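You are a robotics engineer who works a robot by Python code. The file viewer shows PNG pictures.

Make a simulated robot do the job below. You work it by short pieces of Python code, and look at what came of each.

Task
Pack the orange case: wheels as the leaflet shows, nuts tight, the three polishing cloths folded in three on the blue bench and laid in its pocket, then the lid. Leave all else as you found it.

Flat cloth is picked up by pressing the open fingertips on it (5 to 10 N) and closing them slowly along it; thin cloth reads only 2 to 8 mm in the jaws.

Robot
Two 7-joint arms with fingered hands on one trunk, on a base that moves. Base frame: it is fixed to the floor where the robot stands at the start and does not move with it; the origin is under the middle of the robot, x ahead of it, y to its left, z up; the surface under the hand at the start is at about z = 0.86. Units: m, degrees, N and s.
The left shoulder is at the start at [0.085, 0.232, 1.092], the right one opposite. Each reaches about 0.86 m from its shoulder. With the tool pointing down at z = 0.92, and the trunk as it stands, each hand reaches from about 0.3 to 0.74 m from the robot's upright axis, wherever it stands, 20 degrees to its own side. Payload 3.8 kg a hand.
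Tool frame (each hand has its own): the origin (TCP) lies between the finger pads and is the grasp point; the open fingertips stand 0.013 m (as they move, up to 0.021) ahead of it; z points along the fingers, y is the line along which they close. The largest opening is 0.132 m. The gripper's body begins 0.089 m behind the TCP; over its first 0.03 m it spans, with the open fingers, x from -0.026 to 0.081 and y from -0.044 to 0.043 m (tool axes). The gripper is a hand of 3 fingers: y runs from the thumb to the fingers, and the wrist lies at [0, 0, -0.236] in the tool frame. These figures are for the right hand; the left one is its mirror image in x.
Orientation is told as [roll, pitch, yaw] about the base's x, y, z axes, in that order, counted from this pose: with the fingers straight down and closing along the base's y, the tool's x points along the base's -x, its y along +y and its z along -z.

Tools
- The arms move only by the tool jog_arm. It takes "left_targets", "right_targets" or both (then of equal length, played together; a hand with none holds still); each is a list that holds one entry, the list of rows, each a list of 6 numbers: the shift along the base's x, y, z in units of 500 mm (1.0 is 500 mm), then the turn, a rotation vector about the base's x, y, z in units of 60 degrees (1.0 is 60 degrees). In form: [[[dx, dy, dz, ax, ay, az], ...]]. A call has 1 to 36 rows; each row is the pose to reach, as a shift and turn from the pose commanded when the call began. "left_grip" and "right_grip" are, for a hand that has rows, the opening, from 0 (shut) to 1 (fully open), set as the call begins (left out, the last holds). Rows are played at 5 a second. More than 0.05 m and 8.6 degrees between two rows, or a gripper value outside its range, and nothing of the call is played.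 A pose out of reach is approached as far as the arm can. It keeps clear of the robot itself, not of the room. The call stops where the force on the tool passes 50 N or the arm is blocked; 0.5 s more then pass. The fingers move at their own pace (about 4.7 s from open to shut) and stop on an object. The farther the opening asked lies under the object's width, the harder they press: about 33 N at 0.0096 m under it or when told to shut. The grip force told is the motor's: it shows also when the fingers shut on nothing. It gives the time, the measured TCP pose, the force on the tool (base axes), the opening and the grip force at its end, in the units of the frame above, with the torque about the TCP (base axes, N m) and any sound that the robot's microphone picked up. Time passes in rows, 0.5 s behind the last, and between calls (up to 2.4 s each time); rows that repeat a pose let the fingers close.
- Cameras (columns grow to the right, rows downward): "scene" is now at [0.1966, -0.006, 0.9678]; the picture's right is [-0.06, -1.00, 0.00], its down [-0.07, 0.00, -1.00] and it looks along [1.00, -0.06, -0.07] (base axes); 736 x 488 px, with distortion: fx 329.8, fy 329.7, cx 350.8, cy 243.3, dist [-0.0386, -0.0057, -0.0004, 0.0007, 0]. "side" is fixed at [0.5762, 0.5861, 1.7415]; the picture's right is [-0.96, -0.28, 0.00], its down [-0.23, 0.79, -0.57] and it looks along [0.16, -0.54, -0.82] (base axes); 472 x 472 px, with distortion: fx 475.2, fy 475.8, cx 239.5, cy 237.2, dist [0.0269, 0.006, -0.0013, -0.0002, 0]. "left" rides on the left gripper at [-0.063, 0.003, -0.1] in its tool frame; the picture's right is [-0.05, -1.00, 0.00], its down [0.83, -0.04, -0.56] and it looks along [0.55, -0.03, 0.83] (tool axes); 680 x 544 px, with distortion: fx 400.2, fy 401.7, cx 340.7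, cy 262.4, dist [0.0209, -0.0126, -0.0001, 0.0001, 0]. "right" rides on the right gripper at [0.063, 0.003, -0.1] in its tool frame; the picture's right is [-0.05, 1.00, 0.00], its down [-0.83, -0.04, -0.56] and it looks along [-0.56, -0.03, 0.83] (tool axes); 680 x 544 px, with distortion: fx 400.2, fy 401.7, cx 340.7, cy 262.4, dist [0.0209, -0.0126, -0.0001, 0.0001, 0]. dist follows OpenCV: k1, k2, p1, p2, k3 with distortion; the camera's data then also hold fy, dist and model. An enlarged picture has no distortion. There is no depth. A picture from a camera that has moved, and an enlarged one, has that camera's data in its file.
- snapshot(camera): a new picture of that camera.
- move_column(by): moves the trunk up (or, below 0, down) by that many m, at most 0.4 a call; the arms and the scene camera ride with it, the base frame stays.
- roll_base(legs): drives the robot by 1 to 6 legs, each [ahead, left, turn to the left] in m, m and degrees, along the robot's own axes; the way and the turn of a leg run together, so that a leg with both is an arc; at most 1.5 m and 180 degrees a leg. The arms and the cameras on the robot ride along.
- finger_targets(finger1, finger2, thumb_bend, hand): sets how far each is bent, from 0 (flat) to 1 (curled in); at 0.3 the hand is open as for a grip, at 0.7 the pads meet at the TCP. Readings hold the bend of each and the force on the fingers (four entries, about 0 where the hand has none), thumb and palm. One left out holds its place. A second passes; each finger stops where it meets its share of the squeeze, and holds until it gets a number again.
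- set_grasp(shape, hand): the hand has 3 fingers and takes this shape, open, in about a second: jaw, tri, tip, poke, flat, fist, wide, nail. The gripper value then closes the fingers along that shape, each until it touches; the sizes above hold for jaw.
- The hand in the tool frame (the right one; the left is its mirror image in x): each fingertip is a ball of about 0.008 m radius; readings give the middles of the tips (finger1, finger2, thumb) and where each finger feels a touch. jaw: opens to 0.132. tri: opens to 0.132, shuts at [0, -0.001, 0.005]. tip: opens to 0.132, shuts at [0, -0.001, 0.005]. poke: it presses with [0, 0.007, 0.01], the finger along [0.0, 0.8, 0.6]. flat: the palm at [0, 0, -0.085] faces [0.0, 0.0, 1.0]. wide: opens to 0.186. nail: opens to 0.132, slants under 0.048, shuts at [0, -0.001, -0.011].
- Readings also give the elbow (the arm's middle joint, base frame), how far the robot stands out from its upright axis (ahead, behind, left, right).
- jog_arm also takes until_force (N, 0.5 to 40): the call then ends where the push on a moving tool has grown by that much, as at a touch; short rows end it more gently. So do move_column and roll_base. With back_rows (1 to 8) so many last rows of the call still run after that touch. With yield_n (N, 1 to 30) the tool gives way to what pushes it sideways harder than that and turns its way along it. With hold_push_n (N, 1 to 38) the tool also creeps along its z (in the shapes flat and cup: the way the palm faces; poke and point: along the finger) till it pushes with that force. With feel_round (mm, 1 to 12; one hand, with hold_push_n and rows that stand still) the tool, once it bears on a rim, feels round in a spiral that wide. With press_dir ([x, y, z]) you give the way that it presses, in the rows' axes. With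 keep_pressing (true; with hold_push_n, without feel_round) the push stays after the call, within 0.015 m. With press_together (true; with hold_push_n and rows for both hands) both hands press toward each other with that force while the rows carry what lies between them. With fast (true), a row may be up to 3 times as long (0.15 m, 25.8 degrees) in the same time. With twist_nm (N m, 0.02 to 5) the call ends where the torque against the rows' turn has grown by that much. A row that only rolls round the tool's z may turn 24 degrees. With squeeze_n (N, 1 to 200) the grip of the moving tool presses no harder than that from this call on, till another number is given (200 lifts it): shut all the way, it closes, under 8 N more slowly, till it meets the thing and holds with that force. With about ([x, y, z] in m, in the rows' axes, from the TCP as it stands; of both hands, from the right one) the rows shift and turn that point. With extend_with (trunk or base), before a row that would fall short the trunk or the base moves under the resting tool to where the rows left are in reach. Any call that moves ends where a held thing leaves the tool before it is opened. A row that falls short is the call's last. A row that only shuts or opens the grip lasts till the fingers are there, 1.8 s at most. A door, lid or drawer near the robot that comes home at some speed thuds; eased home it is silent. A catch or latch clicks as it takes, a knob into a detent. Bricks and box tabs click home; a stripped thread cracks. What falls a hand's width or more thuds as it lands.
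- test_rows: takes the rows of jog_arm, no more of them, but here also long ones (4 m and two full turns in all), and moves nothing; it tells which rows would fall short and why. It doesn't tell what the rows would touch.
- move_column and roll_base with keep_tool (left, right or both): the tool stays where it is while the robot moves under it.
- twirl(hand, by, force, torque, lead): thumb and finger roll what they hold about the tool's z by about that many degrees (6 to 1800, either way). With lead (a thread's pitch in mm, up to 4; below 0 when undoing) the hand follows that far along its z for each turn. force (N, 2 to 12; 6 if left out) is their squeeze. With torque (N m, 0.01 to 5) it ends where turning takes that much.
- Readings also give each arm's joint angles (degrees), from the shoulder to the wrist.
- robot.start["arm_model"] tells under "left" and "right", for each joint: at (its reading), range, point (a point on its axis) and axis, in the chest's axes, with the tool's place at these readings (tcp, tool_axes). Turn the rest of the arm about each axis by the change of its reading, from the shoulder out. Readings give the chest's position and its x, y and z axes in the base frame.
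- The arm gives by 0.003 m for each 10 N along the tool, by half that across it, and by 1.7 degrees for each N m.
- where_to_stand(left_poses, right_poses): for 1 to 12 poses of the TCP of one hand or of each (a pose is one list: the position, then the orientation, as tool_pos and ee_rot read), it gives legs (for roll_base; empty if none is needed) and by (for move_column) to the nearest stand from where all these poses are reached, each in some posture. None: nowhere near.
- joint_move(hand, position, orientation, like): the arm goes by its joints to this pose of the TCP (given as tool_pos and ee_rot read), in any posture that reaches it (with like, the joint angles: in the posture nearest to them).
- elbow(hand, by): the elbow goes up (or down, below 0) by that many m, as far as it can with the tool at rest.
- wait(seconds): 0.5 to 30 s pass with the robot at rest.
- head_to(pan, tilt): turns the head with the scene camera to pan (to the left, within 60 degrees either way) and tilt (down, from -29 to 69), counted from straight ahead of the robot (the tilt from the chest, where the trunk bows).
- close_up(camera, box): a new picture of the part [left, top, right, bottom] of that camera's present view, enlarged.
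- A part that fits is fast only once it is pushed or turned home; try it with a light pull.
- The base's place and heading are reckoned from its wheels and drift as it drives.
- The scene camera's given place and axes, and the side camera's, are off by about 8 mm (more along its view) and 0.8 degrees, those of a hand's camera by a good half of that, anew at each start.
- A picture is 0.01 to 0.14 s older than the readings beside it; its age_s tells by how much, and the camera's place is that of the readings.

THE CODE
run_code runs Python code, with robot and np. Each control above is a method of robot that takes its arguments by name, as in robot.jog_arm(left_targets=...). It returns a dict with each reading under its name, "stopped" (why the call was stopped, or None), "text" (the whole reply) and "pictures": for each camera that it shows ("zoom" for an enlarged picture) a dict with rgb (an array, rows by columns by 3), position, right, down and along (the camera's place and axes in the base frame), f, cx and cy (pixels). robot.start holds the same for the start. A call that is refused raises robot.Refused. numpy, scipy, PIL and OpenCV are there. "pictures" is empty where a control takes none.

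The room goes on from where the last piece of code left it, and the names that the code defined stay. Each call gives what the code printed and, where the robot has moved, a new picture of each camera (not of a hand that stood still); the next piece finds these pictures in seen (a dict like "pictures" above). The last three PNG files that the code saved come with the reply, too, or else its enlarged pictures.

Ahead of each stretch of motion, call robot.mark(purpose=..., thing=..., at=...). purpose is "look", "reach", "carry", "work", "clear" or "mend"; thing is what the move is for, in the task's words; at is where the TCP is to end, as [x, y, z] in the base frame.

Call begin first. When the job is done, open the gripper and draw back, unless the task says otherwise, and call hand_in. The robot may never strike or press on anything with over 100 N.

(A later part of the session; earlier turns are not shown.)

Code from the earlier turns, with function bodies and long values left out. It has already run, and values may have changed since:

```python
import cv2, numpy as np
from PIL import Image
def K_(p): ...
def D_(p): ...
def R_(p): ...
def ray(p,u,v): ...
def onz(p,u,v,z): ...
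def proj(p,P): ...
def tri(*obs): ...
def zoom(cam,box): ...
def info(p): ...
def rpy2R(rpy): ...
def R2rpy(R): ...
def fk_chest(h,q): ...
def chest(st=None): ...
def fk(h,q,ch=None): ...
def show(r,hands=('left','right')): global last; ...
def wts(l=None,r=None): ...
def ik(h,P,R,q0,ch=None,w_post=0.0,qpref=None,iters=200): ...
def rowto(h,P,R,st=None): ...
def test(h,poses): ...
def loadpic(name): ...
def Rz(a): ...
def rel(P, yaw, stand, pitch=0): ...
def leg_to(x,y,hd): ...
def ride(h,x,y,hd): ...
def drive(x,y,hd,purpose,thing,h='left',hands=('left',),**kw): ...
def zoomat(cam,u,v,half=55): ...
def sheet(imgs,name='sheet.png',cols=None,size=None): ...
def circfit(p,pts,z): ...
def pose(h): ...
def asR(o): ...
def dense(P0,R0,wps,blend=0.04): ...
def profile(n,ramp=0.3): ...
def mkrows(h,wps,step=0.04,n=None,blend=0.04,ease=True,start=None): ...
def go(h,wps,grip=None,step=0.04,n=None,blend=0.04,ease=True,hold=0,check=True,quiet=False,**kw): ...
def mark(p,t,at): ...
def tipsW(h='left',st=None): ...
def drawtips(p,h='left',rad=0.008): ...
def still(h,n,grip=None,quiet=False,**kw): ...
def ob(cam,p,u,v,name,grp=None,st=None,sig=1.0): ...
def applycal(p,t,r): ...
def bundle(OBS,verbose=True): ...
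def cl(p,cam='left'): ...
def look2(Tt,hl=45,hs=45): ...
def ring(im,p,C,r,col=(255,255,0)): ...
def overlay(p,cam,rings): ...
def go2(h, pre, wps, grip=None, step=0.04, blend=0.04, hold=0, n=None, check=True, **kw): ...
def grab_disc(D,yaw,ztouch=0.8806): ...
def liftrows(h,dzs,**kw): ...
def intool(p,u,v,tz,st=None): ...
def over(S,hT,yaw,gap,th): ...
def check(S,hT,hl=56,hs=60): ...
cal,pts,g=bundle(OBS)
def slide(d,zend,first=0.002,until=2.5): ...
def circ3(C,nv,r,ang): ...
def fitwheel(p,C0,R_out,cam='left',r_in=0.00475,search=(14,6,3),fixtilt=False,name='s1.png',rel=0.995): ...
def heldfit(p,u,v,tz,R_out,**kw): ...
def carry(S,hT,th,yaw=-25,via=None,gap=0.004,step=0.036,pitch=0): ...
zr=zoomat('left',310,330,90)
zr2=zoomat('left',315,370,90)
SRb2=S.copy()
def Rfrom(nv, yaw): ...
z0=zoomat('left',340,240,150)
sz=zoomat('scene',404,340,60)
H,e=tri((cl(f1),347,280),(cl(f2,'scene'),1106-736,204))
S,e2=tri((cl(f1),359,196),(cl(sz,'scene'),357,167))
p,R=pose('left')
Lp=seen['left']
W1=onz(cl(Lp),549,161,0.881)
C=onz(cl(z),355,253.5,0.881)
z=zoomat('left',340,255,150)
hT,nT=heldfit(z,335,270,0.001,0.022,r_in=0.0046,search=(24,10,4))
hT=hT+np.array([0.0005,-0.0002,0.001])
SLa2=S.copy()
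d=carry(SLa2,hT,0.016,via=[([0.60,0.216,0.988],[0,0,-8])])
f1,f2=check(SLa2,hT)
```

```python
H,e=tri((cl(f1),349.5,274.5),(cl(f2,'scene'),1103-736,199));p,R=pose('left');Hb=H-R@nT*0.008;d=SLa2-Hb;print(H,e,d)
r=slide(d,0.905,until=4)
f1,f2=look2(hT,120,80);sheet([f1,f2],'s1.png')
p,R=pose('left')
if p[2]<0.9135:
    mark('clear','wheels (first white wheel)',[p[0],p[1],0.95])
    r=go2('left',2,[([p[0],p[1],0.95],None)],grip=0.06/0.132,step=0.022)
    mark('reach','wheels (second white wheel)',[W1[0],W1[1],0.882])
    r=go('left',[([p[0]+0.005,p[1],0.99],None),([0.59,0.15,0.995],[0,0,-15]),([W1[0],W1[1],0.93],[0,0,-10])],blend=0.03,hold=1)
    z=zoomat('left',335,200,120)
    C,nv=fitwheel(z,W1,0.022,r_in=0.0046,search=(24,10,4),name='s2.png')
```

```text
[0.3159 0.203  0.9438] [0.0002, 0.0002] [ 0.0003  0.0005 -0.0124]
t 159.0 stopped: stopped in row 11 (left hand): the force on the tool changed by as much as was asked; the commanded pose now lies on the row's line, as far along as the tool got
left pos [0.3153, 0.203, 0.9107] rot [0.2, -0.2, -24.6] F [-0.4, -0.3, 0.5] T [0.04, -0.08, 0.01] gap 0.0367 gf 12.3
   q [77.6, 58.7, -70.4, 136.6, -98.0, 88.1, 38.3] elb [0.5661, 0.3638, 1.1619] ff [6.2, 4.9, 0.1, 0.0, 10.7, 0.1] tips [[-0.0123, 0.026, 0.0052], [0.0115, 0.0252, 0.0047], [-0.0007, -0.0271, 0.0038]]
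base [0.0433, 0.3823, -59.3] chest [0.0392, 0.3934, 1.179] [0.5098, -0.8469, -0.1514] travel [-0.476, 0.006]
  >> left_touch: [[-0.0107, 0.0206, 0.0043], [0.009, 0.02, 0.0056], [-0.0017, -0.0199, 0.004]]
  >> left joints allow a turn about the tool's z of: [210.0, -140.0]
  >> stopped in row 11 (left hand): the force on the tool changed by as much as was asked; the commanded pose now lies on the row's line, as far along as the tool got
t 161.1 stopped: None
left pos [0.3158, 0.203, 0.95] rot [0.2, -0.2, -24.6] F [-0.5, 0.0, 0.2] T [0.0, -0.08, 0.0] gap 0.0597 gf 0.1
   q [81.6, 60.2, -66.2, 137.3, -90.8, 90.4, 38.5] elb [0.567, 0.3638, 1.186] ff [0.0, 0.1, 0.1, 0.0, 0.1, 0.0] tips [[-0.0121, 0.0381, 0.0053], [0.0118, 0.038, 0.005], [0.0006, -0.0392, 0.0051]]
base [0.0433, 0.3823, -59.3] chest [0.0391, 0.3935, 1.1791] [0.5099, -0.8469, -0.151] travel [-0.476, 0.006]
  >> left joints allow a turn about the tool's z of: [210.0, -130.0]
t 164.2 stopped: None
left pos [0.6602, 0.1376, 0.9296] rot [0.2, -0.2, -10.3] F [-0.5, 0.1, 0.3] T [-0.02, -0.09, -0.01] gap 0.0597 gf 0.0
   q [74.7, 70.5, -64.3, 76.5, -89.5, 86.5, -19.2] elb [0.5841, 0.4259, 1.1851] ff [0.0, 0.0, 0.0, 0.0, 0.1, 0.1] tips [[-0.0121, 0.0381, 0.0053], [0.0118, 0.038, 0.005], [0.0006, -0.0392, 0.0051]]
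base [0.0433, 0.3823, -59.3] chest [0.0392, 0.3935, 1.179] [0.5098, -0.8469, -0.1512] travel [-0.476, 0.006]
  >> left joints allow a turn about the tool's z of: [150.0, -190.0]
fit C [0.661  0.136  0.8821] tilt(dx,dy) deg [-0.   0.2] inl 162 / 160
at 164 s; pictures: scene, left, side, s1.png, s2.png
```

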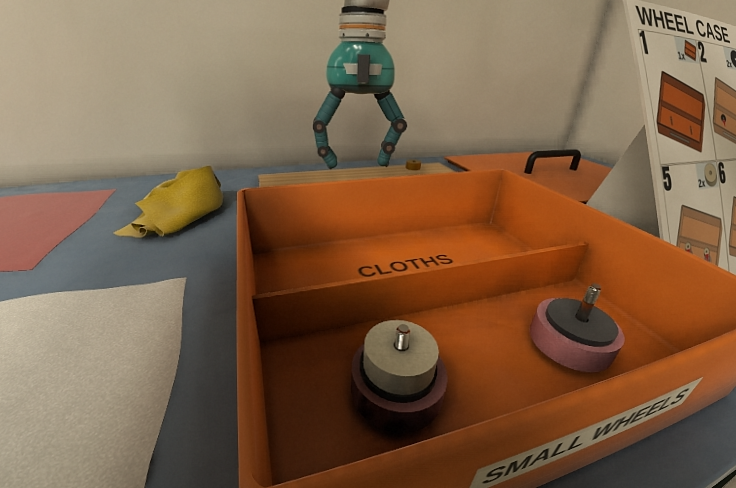

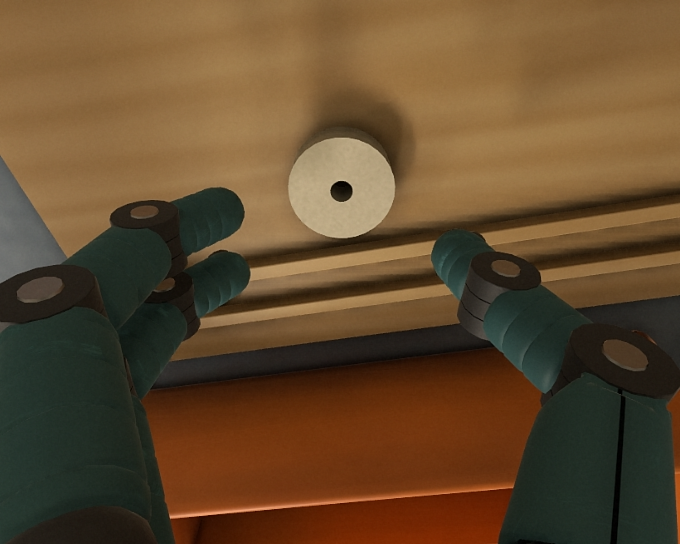

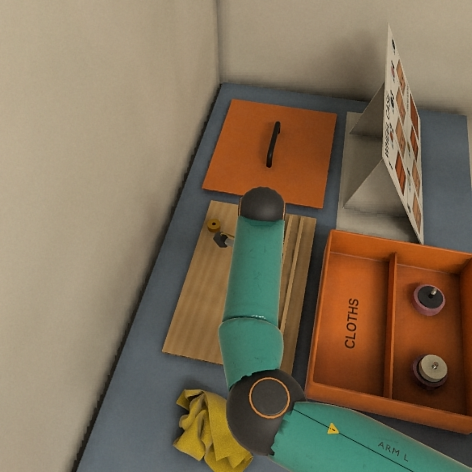

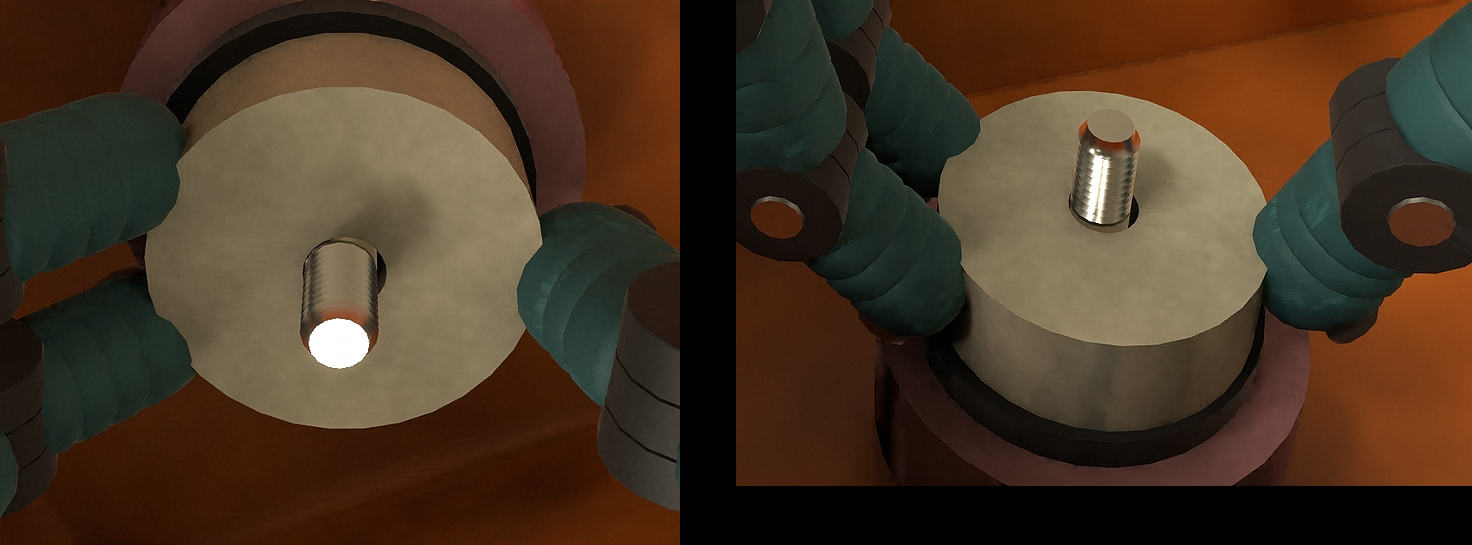

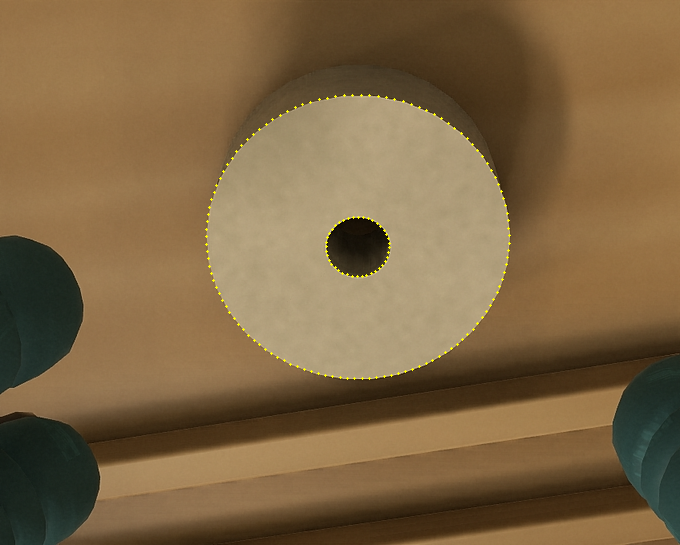

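```python
C=onz(cl(z),358,247,0.881);print(C)
r=go('left',[([C[0],C[1],0.905],[0,0,-10]),([C[0],C[1],0.8818],[0,0,-10])],step=0.018,blend=0.008,quiet=True)
r=still('left',2,grip=0.025/0.132,squeeze_n=12)
mark('carry','wheels (second white wheel)',[SRb2[0],SRb2[1],0.91])
p,R=pose('left')
r=go('left',[([p[0],p[1],0.93],None),([0.60,0.17,0.988],[0,0,-20]),([0.48,0.205,0.99],[0,0,-25])],step=0.034,blend=0.025,quiet=True)
r=robot.roll_base(legs=[leg_to(0.062,0.234,-59.1)]);show(r,('left',))
z=zoomat('left',340,255,150)
hT,nT=heldfit(z,328,270,0.001,0.022,r_in=0.0046,search=(24,10,4),name='s2.png');print(hT,nT)
sz=zoomat('scene',406,345,60)
sheet([overlay(sz,'scene',[(SRb2,0.0028,(0,255,0))])],'s1.png')
```

```text
[0.6606 0.136  0.881 ]
stopped None [0.6605, 0.1356, 0.8824]
t 166.8 stopped: None
left pos [0.6605, 0.1355, 0.882] rot [0.1, 0.2, -9.8] F [-0.5, -0.2, 0.4] T [0.02, -0.06, 0.01] gap 0.036 gf 12.3
   q [71.0, 67.7, -65.4, 74.0, -91.1, 81.8, -19.7] elb [0.5819, 0.42, 1.162] ff [5.5, 4.7, 0.1, 0.0, 10.0, 0.0] tips [[-0.0123, 0.0262, 0.0049], [0.0125, 0.0254, 0.0051], [0.0001, -0.0268, 0.0041]]
base [0.0433, 0.3823, -59.3] chest [0.0392, 0.3934, 1.179] [0.5098, -0.8469, -0.1512] travel [-0.476, 0.006]
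  >> left_touch: [[-0.01, 0.0202, 0.0043], [0.0089, 0.0199, 0.0052], [-0.0003, -0.0203, 0.0039]]
  >> left joints allow a turn about the tool's z of: [150.0, -190.0]
stopped None [0.4795, 0.2055, 0.9897]
t 171.4 stopped: None
left pos [0.5003, 0.0606, 0.9904] rot [-0.3, -0.1, -25.0] F [-0.5, 0.1, -0.3] T [0.0, -0.08, 0.01] gap 0.036 gf 12.3
   q [76.7, 83.4, -59.8, 122.6, -82.5, 88.7, 1.4] elb [0.6069, 0.341, 1.2279] ff [5.7, 4.8, 0.0, 0.0, 10.0, 0.1] tips [[-0.0122, 0.0257, 0.0045], [0.0125, 0.0254, 0.0051], [0.0001, -0.0268, 0.0041]]
base [0.0668, 0.2358, -59.2] chest [0.06, 0.2484, 1.1789] [0.5107, -0.8464, -0.1512] travel [-0.475, 0.006]
  >> left_touch: [[-0.0099, 0.0213, 0.0051], [0.0094, 0.02, 0.0053], [-0.0006, -0.0203, 0.0041]]
fit C [0.5012 0.0606 0.9903] tilt(dx,dy) deg [0.7 0.7] inl 143 / 147
[-0.0008  0.0003  0.0001] [-0.0073  0.0109 -0.9999]
at 171 s; pictures: scene, right, left, side, s2.png, s1.png
```

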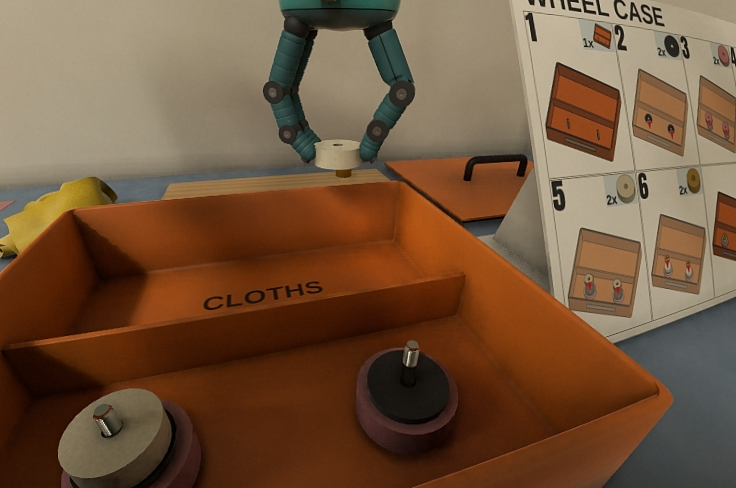

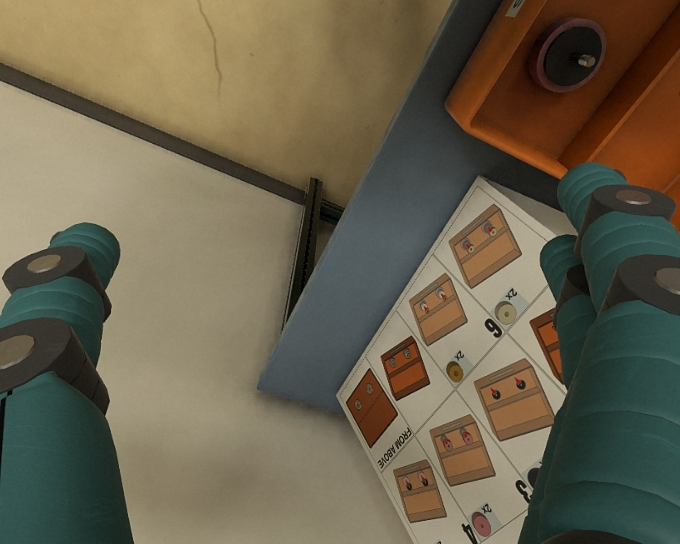

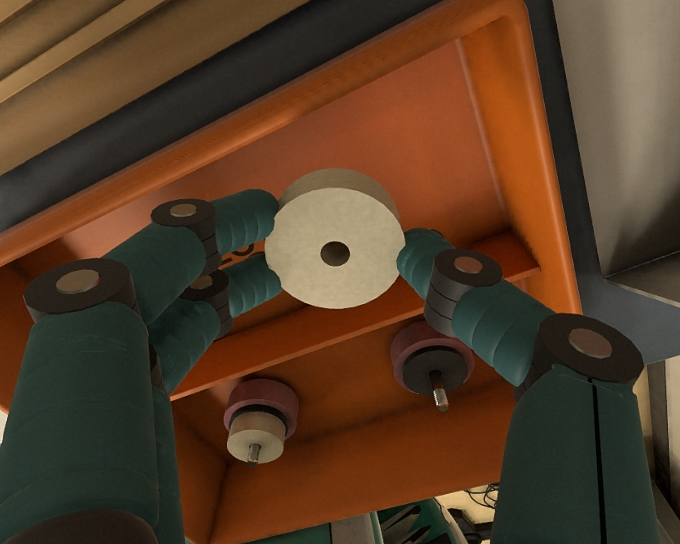

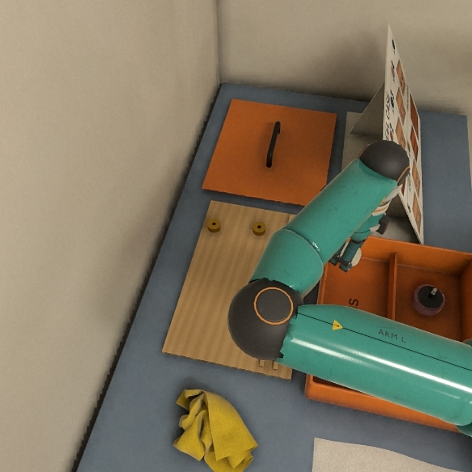

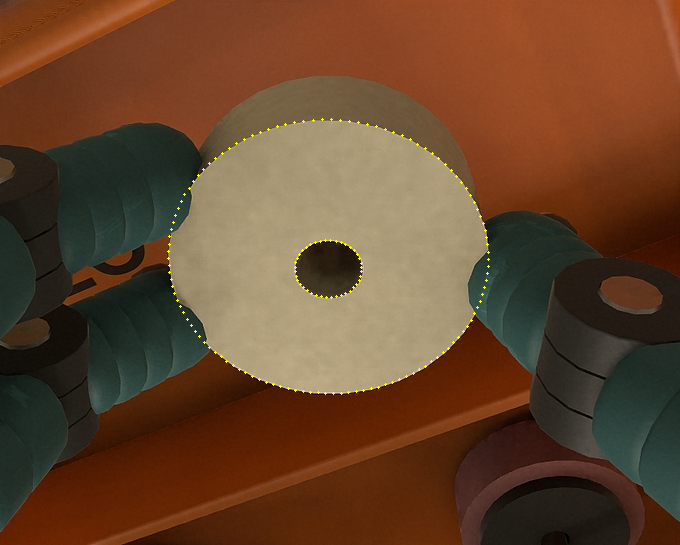

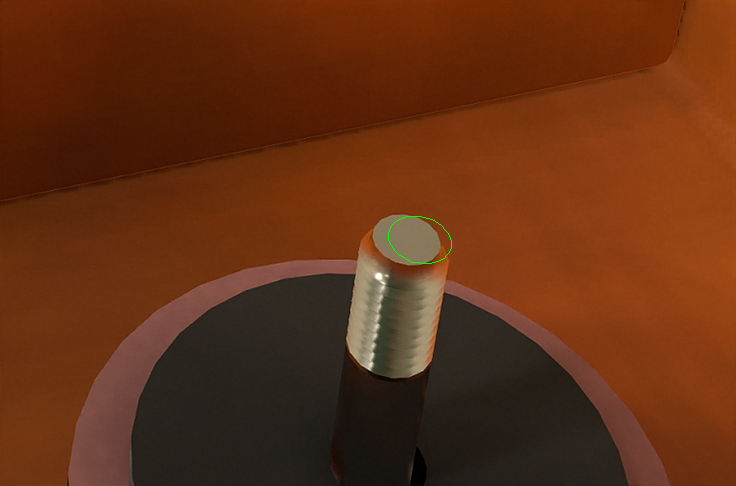

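```python
SRb3=onz(cl(sz,'scene'),406.5,239.5,0.9233);print(SRb3)
hT=hT+np.array([0.0005,-0.0002,0.001])
R=rpy2R([0,0,-25]);T=over(SRb3,hT,-25,0.004,0.016)
r=go('left',[([T[0]+0.05,T[1],0.99],R),([T[0],T[1],0.978],R),(T,R)],step=0.03,blend=0.02,hold=1)
f1,f2=check(SRb3,hT)
```

```text
[0.3241 0.0585 0.9233]
t 173.8 stopped: None
left pos [0.3239, 0.058, 0.9441] rot [0.1, 0.0, -25.1] F [-0.3, -0.3, 0.0] T [0.05, -0.05, 0.01] gap 0.036 gf 12.3
   q [81.5, 57.8, -67.3, 137.6, -92.0, 90.3, 40.5] elb [0.5831, 0.2069, 1.1799] ff [5.6, 4.7, 0.0, 0.1, 10.0, 0.0] tips [[-0.0122, 0.0257, 0.0045], [0.0125, 0.0254, 0.0051], [0.0001, -0.0268, 0.0041]]
base [0.0668, 0.2356, -59.2] chest [0.0598, 0.248, 1.1794] [0.5109, -0.8467, -0.1489] travel [-0.475, 0.006]
  >> left_touch: [[-0.0095, 0.0216, 0.0057], [0.009, 0.0202, 0.0048], [-0.0006, -0.0195, 0.0048]]
  >> left joints allow a turn about the tool's z of: [210.0, -130.0]
hole [0.3242 0.058  0.943 ] stud [0.3241 0.0585 0.9233] px [[340.0, 274.0], [337.0, 101.0]] [[368.0, 195.0], [337.0, 363.0]]
at 174 s; pictures: scene, left, side, s1.png
```

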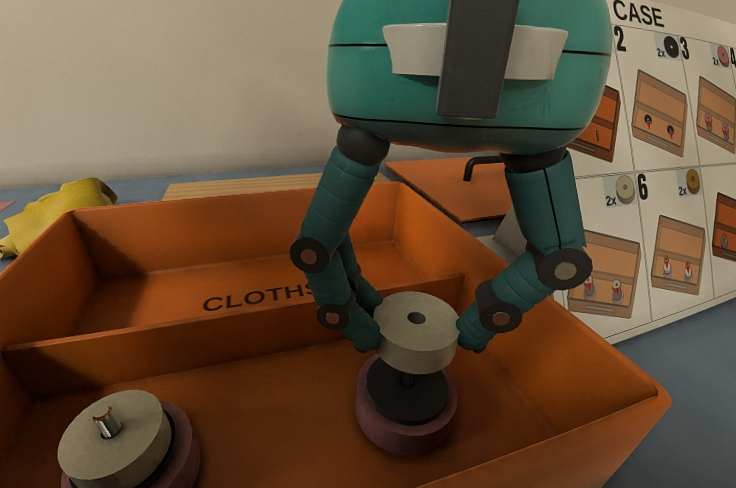

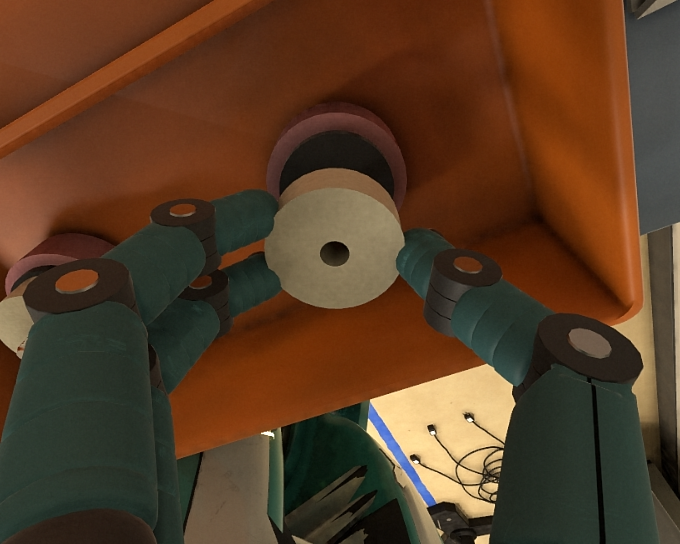

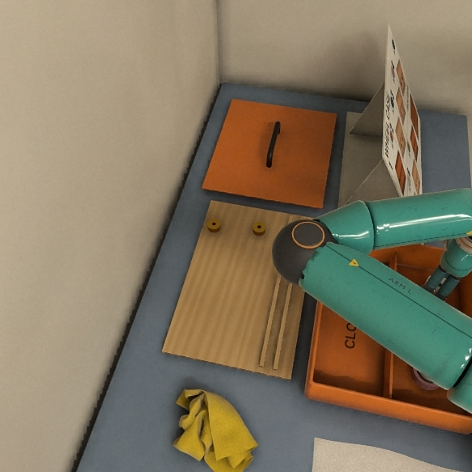

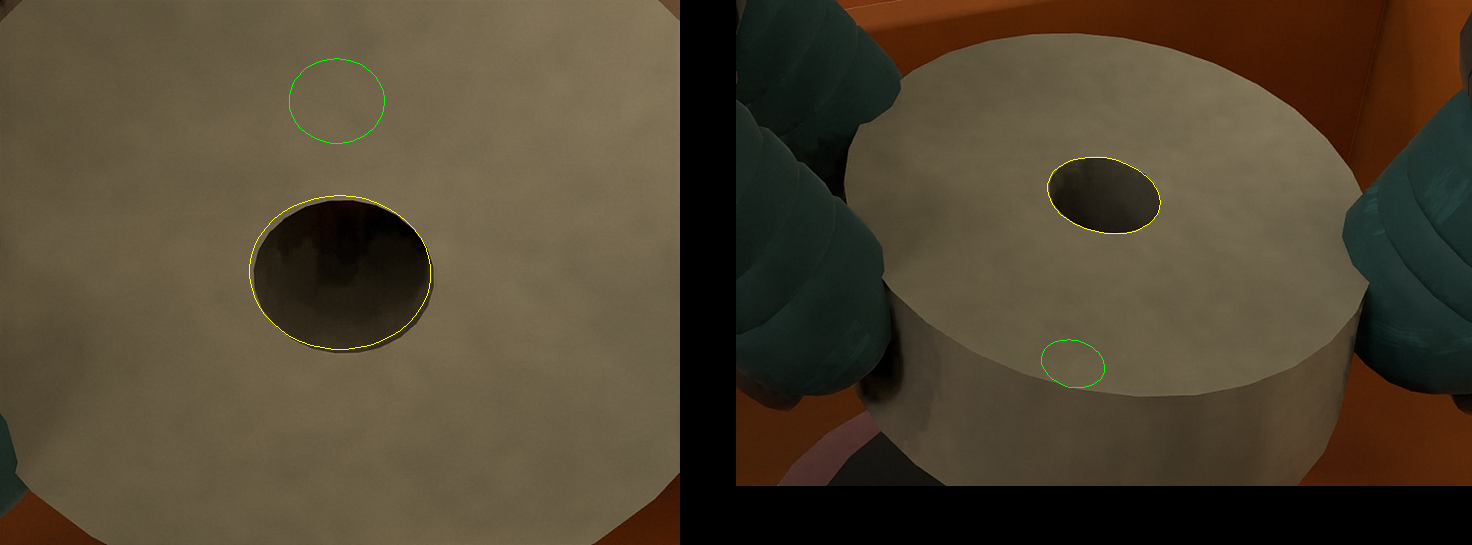

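```python
H,e=tri((cl(f1),343.5,276.5),(cl(f2,'scene'),1104-736,195));p,R=pose('left');Hb=H-R@nT*0.008;d=SRb3-Hb;print(H,e,d)
r=slide(d,0.905,until=4)
f1,f2=look2(hT,120,80);sheet([f1,f2],'s1.png')
p,R=pose('left')
if p[2]<0.9135:
    mark('clear','wheels (second white wheel)',[p[0],p[1],0.985])
    r=go2('left',2,[([p[0],p[1],0.96],None),([p[0]+0.04,p[1],0.995],None)],grip=0.06/0.132,step=0.025,blend=0.015)
print(tri((cl(zr),287,98),(cl(z0),*proj(z0,onz(z0,0,0,0.878))[0])) if False else '')
Image.fromarray(zr2['rgb']).save('s2.png')
for zz in (0.878,0.880,0.882): print(zz,circfit(cl(zr),[(167,71),(171,122),(207,165),(263,189),(322,190),(374,168),(404,126),(405,74),(374,29),(196,28)],zz),circfit(cl(zr),[(251,98),(287,70),(322,98),(287,127)],zz))
```

```text
[0.3241 0.0579 0.943 ] [0.0001, 0.0001] [ 0.0001  0.0006 -0.0117]
t 176.5 stopped: stopped in row 11 (left hand): the force on the tool changed by as much as was asked; the commanded pose now lies on the row's line, as far along as the tool got
left pos [0.3239, 0.0583, 0.9101] rot [0.1, 0.1, -25.1] F [-0.6, 0.1, 1.6] T [0.03, -0.09, 0.01] gap 0.036 gf 11.8
   q [77.6, 56.5, -70.5, 137.0, -98.4, 88.7, 40.1] elb [0.582, 0.209, 1.157] ff [6.3, 4.9, 0.0, 0.0, 10.6, 0.0] tips [[-0.0122, 0.0257, 0.0045], [0.0125, 0.0254, 0.0051], [0.0003, -0.0269, 0.0045]]
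base [0.0668, 0.2356, -59.2] chest [0.0597, 0.2481, 1.1794] [0.5109, -0.8467, -0.1489] travel [-0.476, 0.006]
  >> left_touch: [[-0.0105, 0.0211, 0.0049], [0.0089, 0.0189, 0.0048], [-0.0014, -0.0197, 0.0039]]
  >> left joints allow a turn about the tool's z of: [210.0, -130.0]
  >> stopped in row 11 (left hand): the force on the tool changed by as much as was asked; the commanded pose now lies on the row's line, as far along as the tool got
t 179.3 stopped: None
left pos [0.3638, 0.0582, 0.9952] rot [-0.1, 0.1, -25.0] F [-0.4, 0.0, 0.1] T [0.0, -0.07, 0.0] gap 0.0595 gf 0.0
   q [83.8, 66.5, -60.2, 135.6, -82.3, 92.7, 31.6] elb [0.5962, 0.246, 1.2129] ff [0.1, 0.0, 0.1, 0.0, 0.0, 0.1] tips [[-0.0125, 0.0377, 0.0055], [0.0116, 0.0383, 0.0058], [0.0003, -0.0389, 0.0036]]
base [0.0668, 0.2356, -59.2] chest [0.0598, 0.2479, 1.1794] [0.5108, -0.8467, -0.149] travel [-0.476, 0.006]
  >> left joints allow a turn about the tool's z of: [200.0, -140.0]

0.878 (array([ 0.6958, -0.0334]), np.float64(0.03048697322854907), np.float64(0.0002374781791294623)) (array([ 0.6959, -0.0332]), np.float64(0.008897092060521448), np.float64(3.4121423216305555e-06))
0.88 (array([ 0.6973, -0.0336]), np.float64(0.030088643552990384), np.float64(0.00023437539141068532)) (array([ 0.6974, -0.0334]), np.float64(0.008780846483628023), np.float64(3.367560794960596e-06))
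0.882 (array([ 0.6988, -0.0338]), np.float64(0.029690313877381552), np.float64(0.00023127260366787722)) (array([ 0.6988, -0.0336]), np.float64(0.00866460090661148), np.float64(3.3229791918977514e-06))
at 179 s; pictures: scene, left, side, s1.png, s2.png
```

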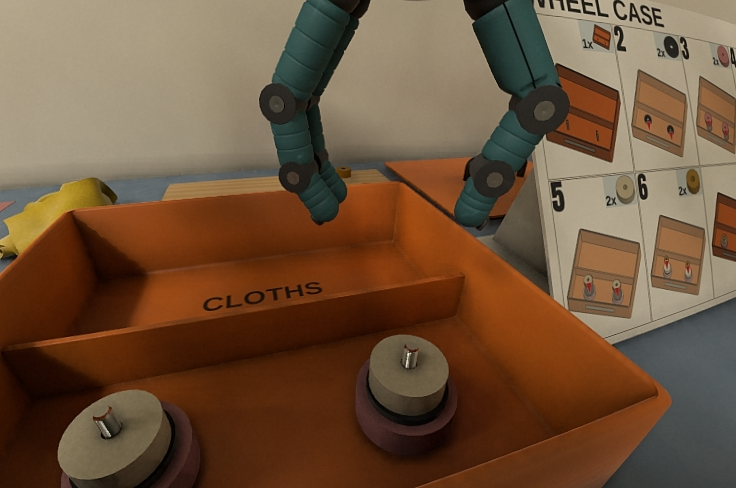

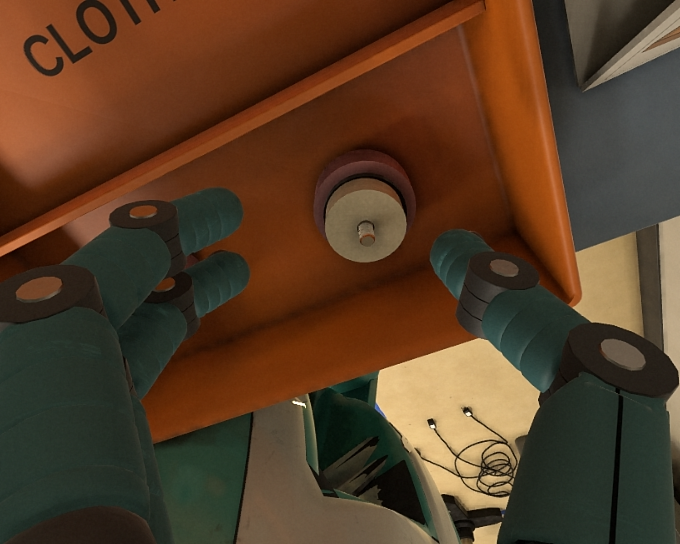

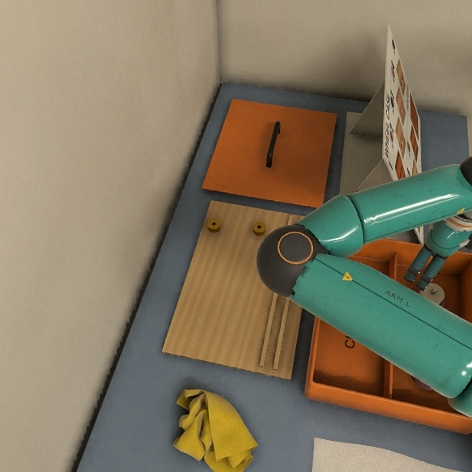

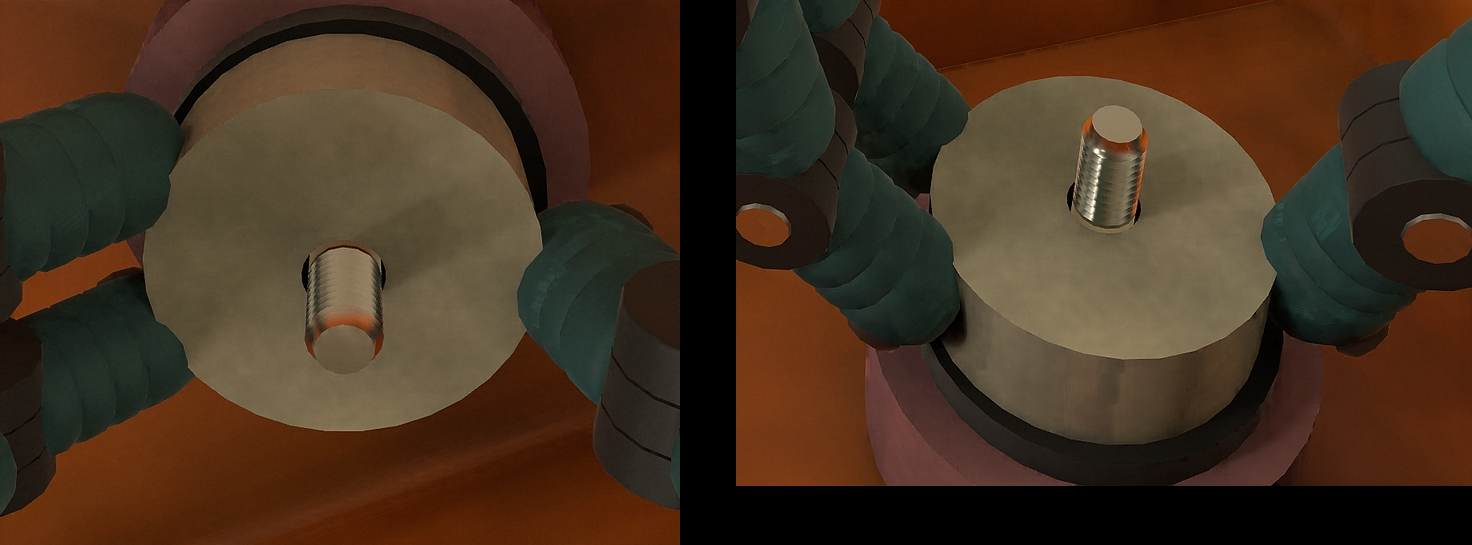

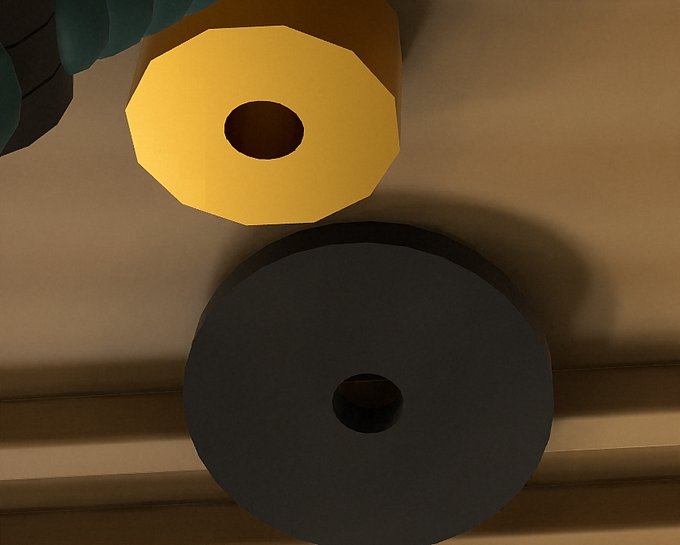

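```python
N2e=np.array([0.7985,-0.0138,0.88])
mark('reach','first nut',[N2e[0],N2e[1],0.882])
r=robot.set_grasp(shape='tip',hand='left');show(r,('left',))
r=go('left',[([0.60,0.055,0.997],None),([0.76,0.0,0.965],None),([N2e[0],N2e[1],0.92],[0,0,-25])],grip=0.046/0.132,blend=0.03,hold=2)
z=zoomat('left',335,215,120); z2=zoomat('scene',345,155,50)
```

```text
t 180.2 stopped: None
left pos [0.3635, 0.0584, 0.9949] rot [0.0, 0.0, -25.1] F [-0.6, -0.1, 0.0] T [0.02, -0.09, 0.01] gap 0.124 gf 0.0
   q [83.8, 66.4, -60.3, 135.7, -82.4, 92.8, 31.7] elb [0.5962, 0.246, 1.2129] ff [0.1, 0.1, 0.0, 0.0, 0.0, 0.1] tips [[-0.0109, 0.0729, 0.0054], [0.012, 0.0727, 0.0057], [-0.0003, -0.0713, 0.005]]
base [0.0668, 0.2356, -59.2] chest [0.0598, 0.248, 1.1794] [0.5109, -0.8467, -0.1489] travel [-0.476, 0.006]
t 184.7 stopped: None
left pos [0.7985, -0.0138, 0.9192] rot [0.2, 0.0, -25.2] F [-0.1, 0.1, 0.5] T [-0.02, -0.03, 0.02] gap 0.0465 gf 0.1
   q [83.2, 49.9, -66.8, 17.7, -91.7, 87.0, -71.7] elb [0.5621, 0.1681, 1.172] ff [0.0, 0.1, 0.0, 0.0, 0.0, 0.1] tips [[-0.0108, 0.0311, 0.0041], [0.0127, 0.0311, 0.0047], [0.0012, -0.0325, 0.0041]]
base [0.0668, 0.2356, -59.2] chest [0.0596, 0.2483, 1.1794] [0.511, -0.8469, -0.1469] travel [-0.476, 0.006]
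  >> left joints allow a turn about the tool's z of: [100.0, -250.0]
at 185 s; pictures: scene, left, side, 429_zoom.png, 430_zoom.png
```

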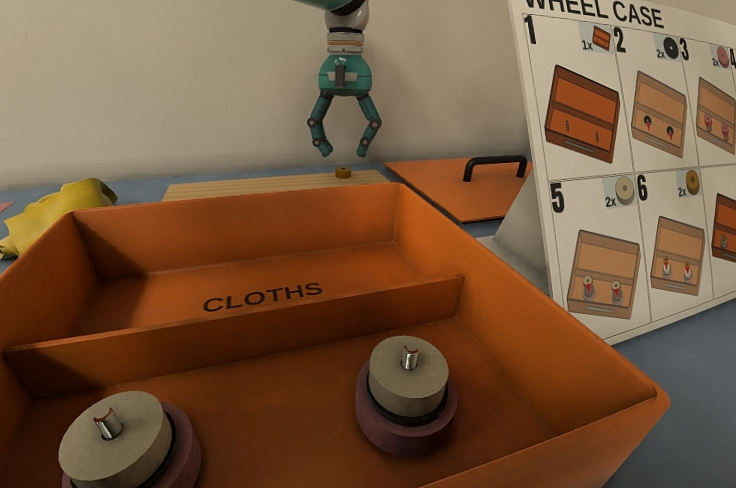

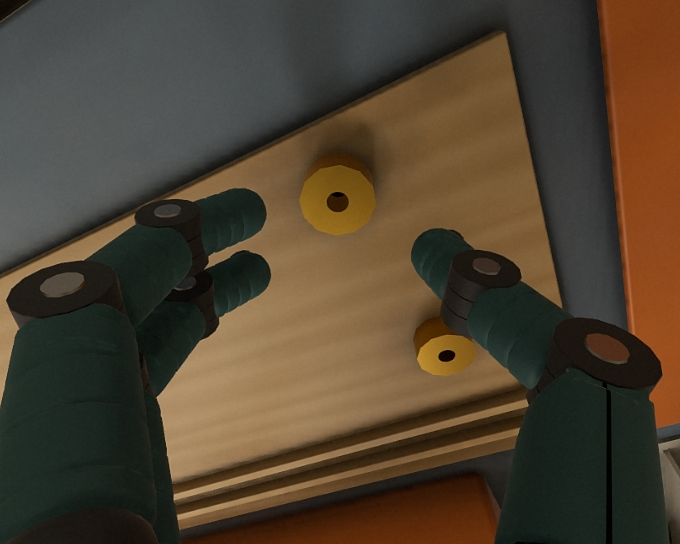

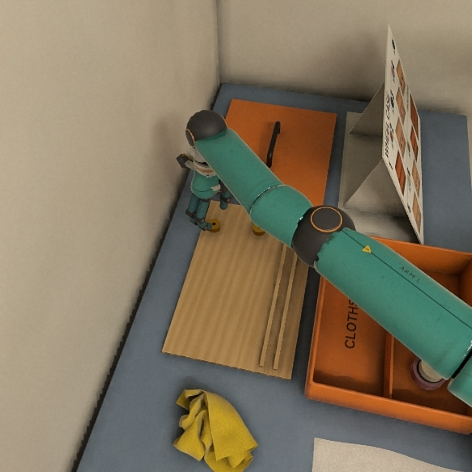

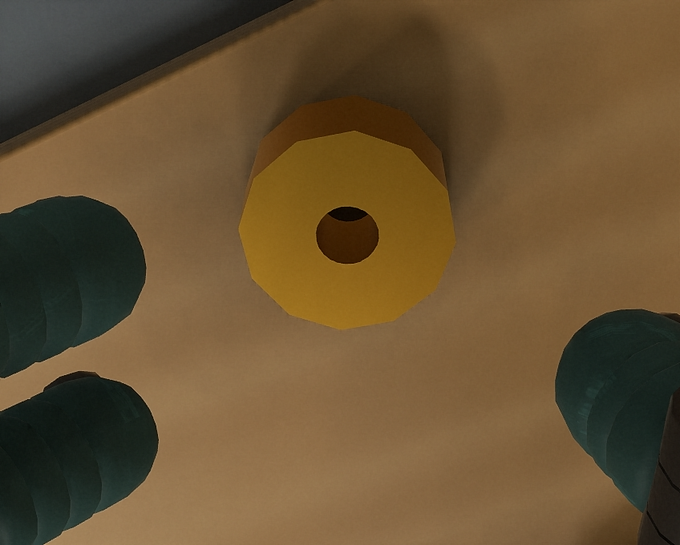

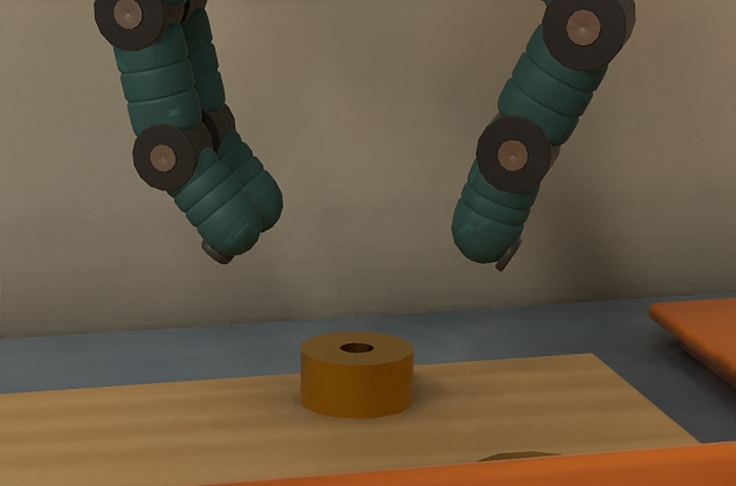

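```python
Lp=seen['left']
for zz in (0.879,0.881,0.883): print(zz,circfit(cl(z),[(239,229),(253,178),(297,141),(354,131),(411,149),(447,190),(455,240),(438,287),(397,320),(343,329),(290,314),(251,278)],zz))
print(tri((cl(z),347.5,235),(cl(z2,'scene'),357,348)))
C=onz(cl(z),347.5,235,0.881);N1e=onz(cl(Lp),446.5,356,0.881);print(C,N1e)
r=go('left',[([C[0],C[1]-0.001,0.90],[0,0,-25]),([C[0],C[1]-0.001,0.8822],[0,0,-25])],step=0.016,blend=0.008,quiet=True)
r=still('left',2,grip=0.01/0.132,squeeze_n=10)
mark('carry','first nut',[SRb3[0],SRb3[1],0.935])
r=liftrows('left',[0.003,0.009,0.018])
z=zoomat('left',335,250,110); z2=zoomat('scene',345,160,40);sheet([z,z2],'s1.png')
```

```text
0.879 (array([ 0.7983, -0.0138]), np.float64(0.030493273886630926), np.float64(0.00016077100132448098))
0.881 (array([ 0.7991, -0.0141]), np.float64(0.030076628631112105), np.float64(0.0001585743045941293))
0.883 (array([ 0.8   , -0.0145]), np.float64(0.029659983375555483), np.float64(0.0001563776078447824))
(array([ 0.7978, -0.0134,  0.8778]), [0.0001, 0.0001])
[ 0.7991 -0.0142  0.881 ] [ 0.6995 -0.032   0.881 ]
Traceback (most recent call last):
  File "code75", line 6, in <module>
    r=go('left',[([C[0],C[1]-0.001,0.90],[0,0,-25]),([C[0],C[1]-0.001,0.8822],[0,0,-25])],step=0.016,blend=0.008,quiet=True)
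  File "code23", line 46, in go
    if 'every row is in reach' not in t: raise Exception('NOT MOVED: '+t)
                                         ^^^^^^^^^^^^^^^^^^^^^^^^^^^^^^^^
Exception: NOT MOVED: left hand would fall short: row 3 (row 3: the arm is stretched; short by 0.011 m and 0.0 degrees; the last pose is in reach with the trunk moved by -0.1 m; with extend_with the robot looks for a place from which the rows are in reach)
left fingertips at the last pose, as now bent (base frame): [[0.824, 0.008, 0.878], [0.802, 0.018, 0.878], [0.786, -0.044, 0.879]]
at 185 s; pictures: scene, side
```

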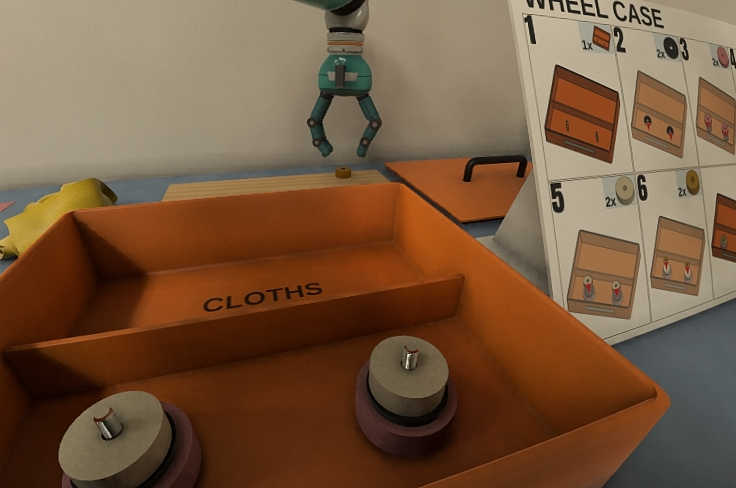

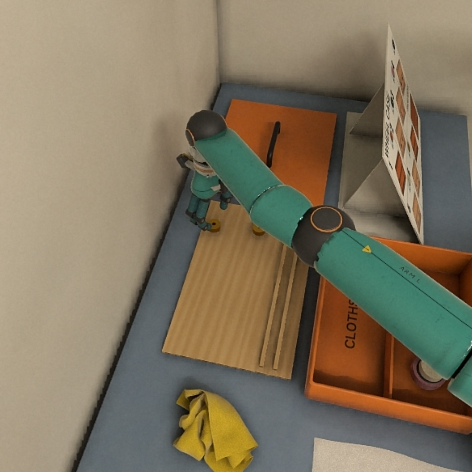

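```python
C=np.array([0.7987,-0.0139,0.880])
for pit in (-2,-2.5,-3,-3.5,-4):
    t=test('left',[[C[0],C[1]-0.001,0.90,0,pit,-25],[C[0],C[1]-0.001,0.8822,0,pit,-25]]);print(pit,t[:90])
    if 'every row' in t: break
r=go('left',[([C[0]-0.001,C[1]-0.0005,0.90],[0,pit,-25]),([C[0],C[1]-0.001,0.8826],[0,pit,-25])],step=0.016,blend=0.008,hold=1)
r=still('left',2,grip=0.01/0.132,squeeze_n=10)
mark('carry','first nut',[SRb3[0],SRb3[1],0.935])
r=liftrows('left',[0.003,0.009,0.018])
z=zoomat('left',335,250,110); z2=zoomat('scene',345,160,40);sheet([z,z2],'s1.png')
```

```text
-2 every row is in reach | left fingertips at the last pose, as now bent (base frame): [[0.82
t 185.7 stopped: None
left pos [0.799, -0.0147, 0.8831] rot [-0.1, -2.0, -24.9] F [-0.3, 0.1, 0.6] T [-0.01, -0.06, 0.01] gap 0.0465 gf 0.0
   q [78.2, 52.4, -66.2, 26.2, -91.6, 81.7, -66.7] elb [0.572, 0.1892, 1.1529] ff [0.0, 0.1, 0.0, 0.1, 0.1, 0.0] tips [[-0.0108, 0.0311, 0.0041], [0.0127, 0.0311, 0.0047], [0.0012, -0.0325, 0.0041]]
base [0.0668, 0.2356, -59.2] chest [0.0598, 0.2483, 1.1793] [0.5109, -0.8468, -0.1476] travel [-0.476, 0.006]
  >> left joints allow a turn about the tool's z of: [100.0, -240.0]
t 187.0 stopped: None
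left pos [0.7988, -0.0151, 0.8831] rot [-0.1, -2.0, -24.9] F [-0.3, -0.1, 0.5] T [0.0, -0.06, 0.02] gap 0.0225 gf 10.1
   q [78.2, 52.4, -66.2, 26.2, -91.6, 81.7, -66.7] elb [0.572, 0.1892, 1.1529] ff [3.6, 4.4, 0.0, 0.0, 8.0, 0.0] tips [[-0.0117, 0.0186, 0.0057], [0.0114, 0.0188, 0.0049], [0.0003, -0.0196, 0.0035]]
base [0.0668, 0.2356, -59.2] chest [0.0597, 0.2482, 1.1793] [0.5109, -0.8468, -0.1477] travel [-0.476, 0.006]
  >> left_touch: [[-0.0097, 0.0125, 0.0053], [0.0088, 0.0142, 0.0048], [0.0008, -0.0135, 0.0037]]
  >> left joints allow a turn about the tool's z of: [100.0, -240.0]
t 188.0 stopped: None
left pos [0.7995, -0.0156, 0.9013] rot [-0.1, -2.0, -24.9] F [-0.4, 0.0, -0.4] T [0.0, -0.06, 0.0] gap 0.0225 gf 10.4
   q [79.6, 53.6, -66.2, 27.5, -91.6, 83.4, -66.1] elb [0.5741, 0.192, 1.1629] ff [3.6, 4.6, 0.0, 0.0, 8.0, 0.0] tips [[-0.0117, 0.0186, 0.0057], [0.0114, 0.0188, 0.0049], [0.0003, -0.0196, 0.0035]]
base [0.0668, 0.2356, -59.2] chest [0.0597, 0.2482, 1.1793] [0.511, -0.8468, -0.1476] travel [-0.476, 0.006]
  >> left_touch: [[-0.009, 0.0128, 0.0049], [0.009, 0.014, 0.0046], [0.0016, -0.0131, 0.0035]]
  >> left joints allow a turn about the tool's z of: [100.0, -230.0]
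at 188 s; pictures: scene, left, side, s1.png
```

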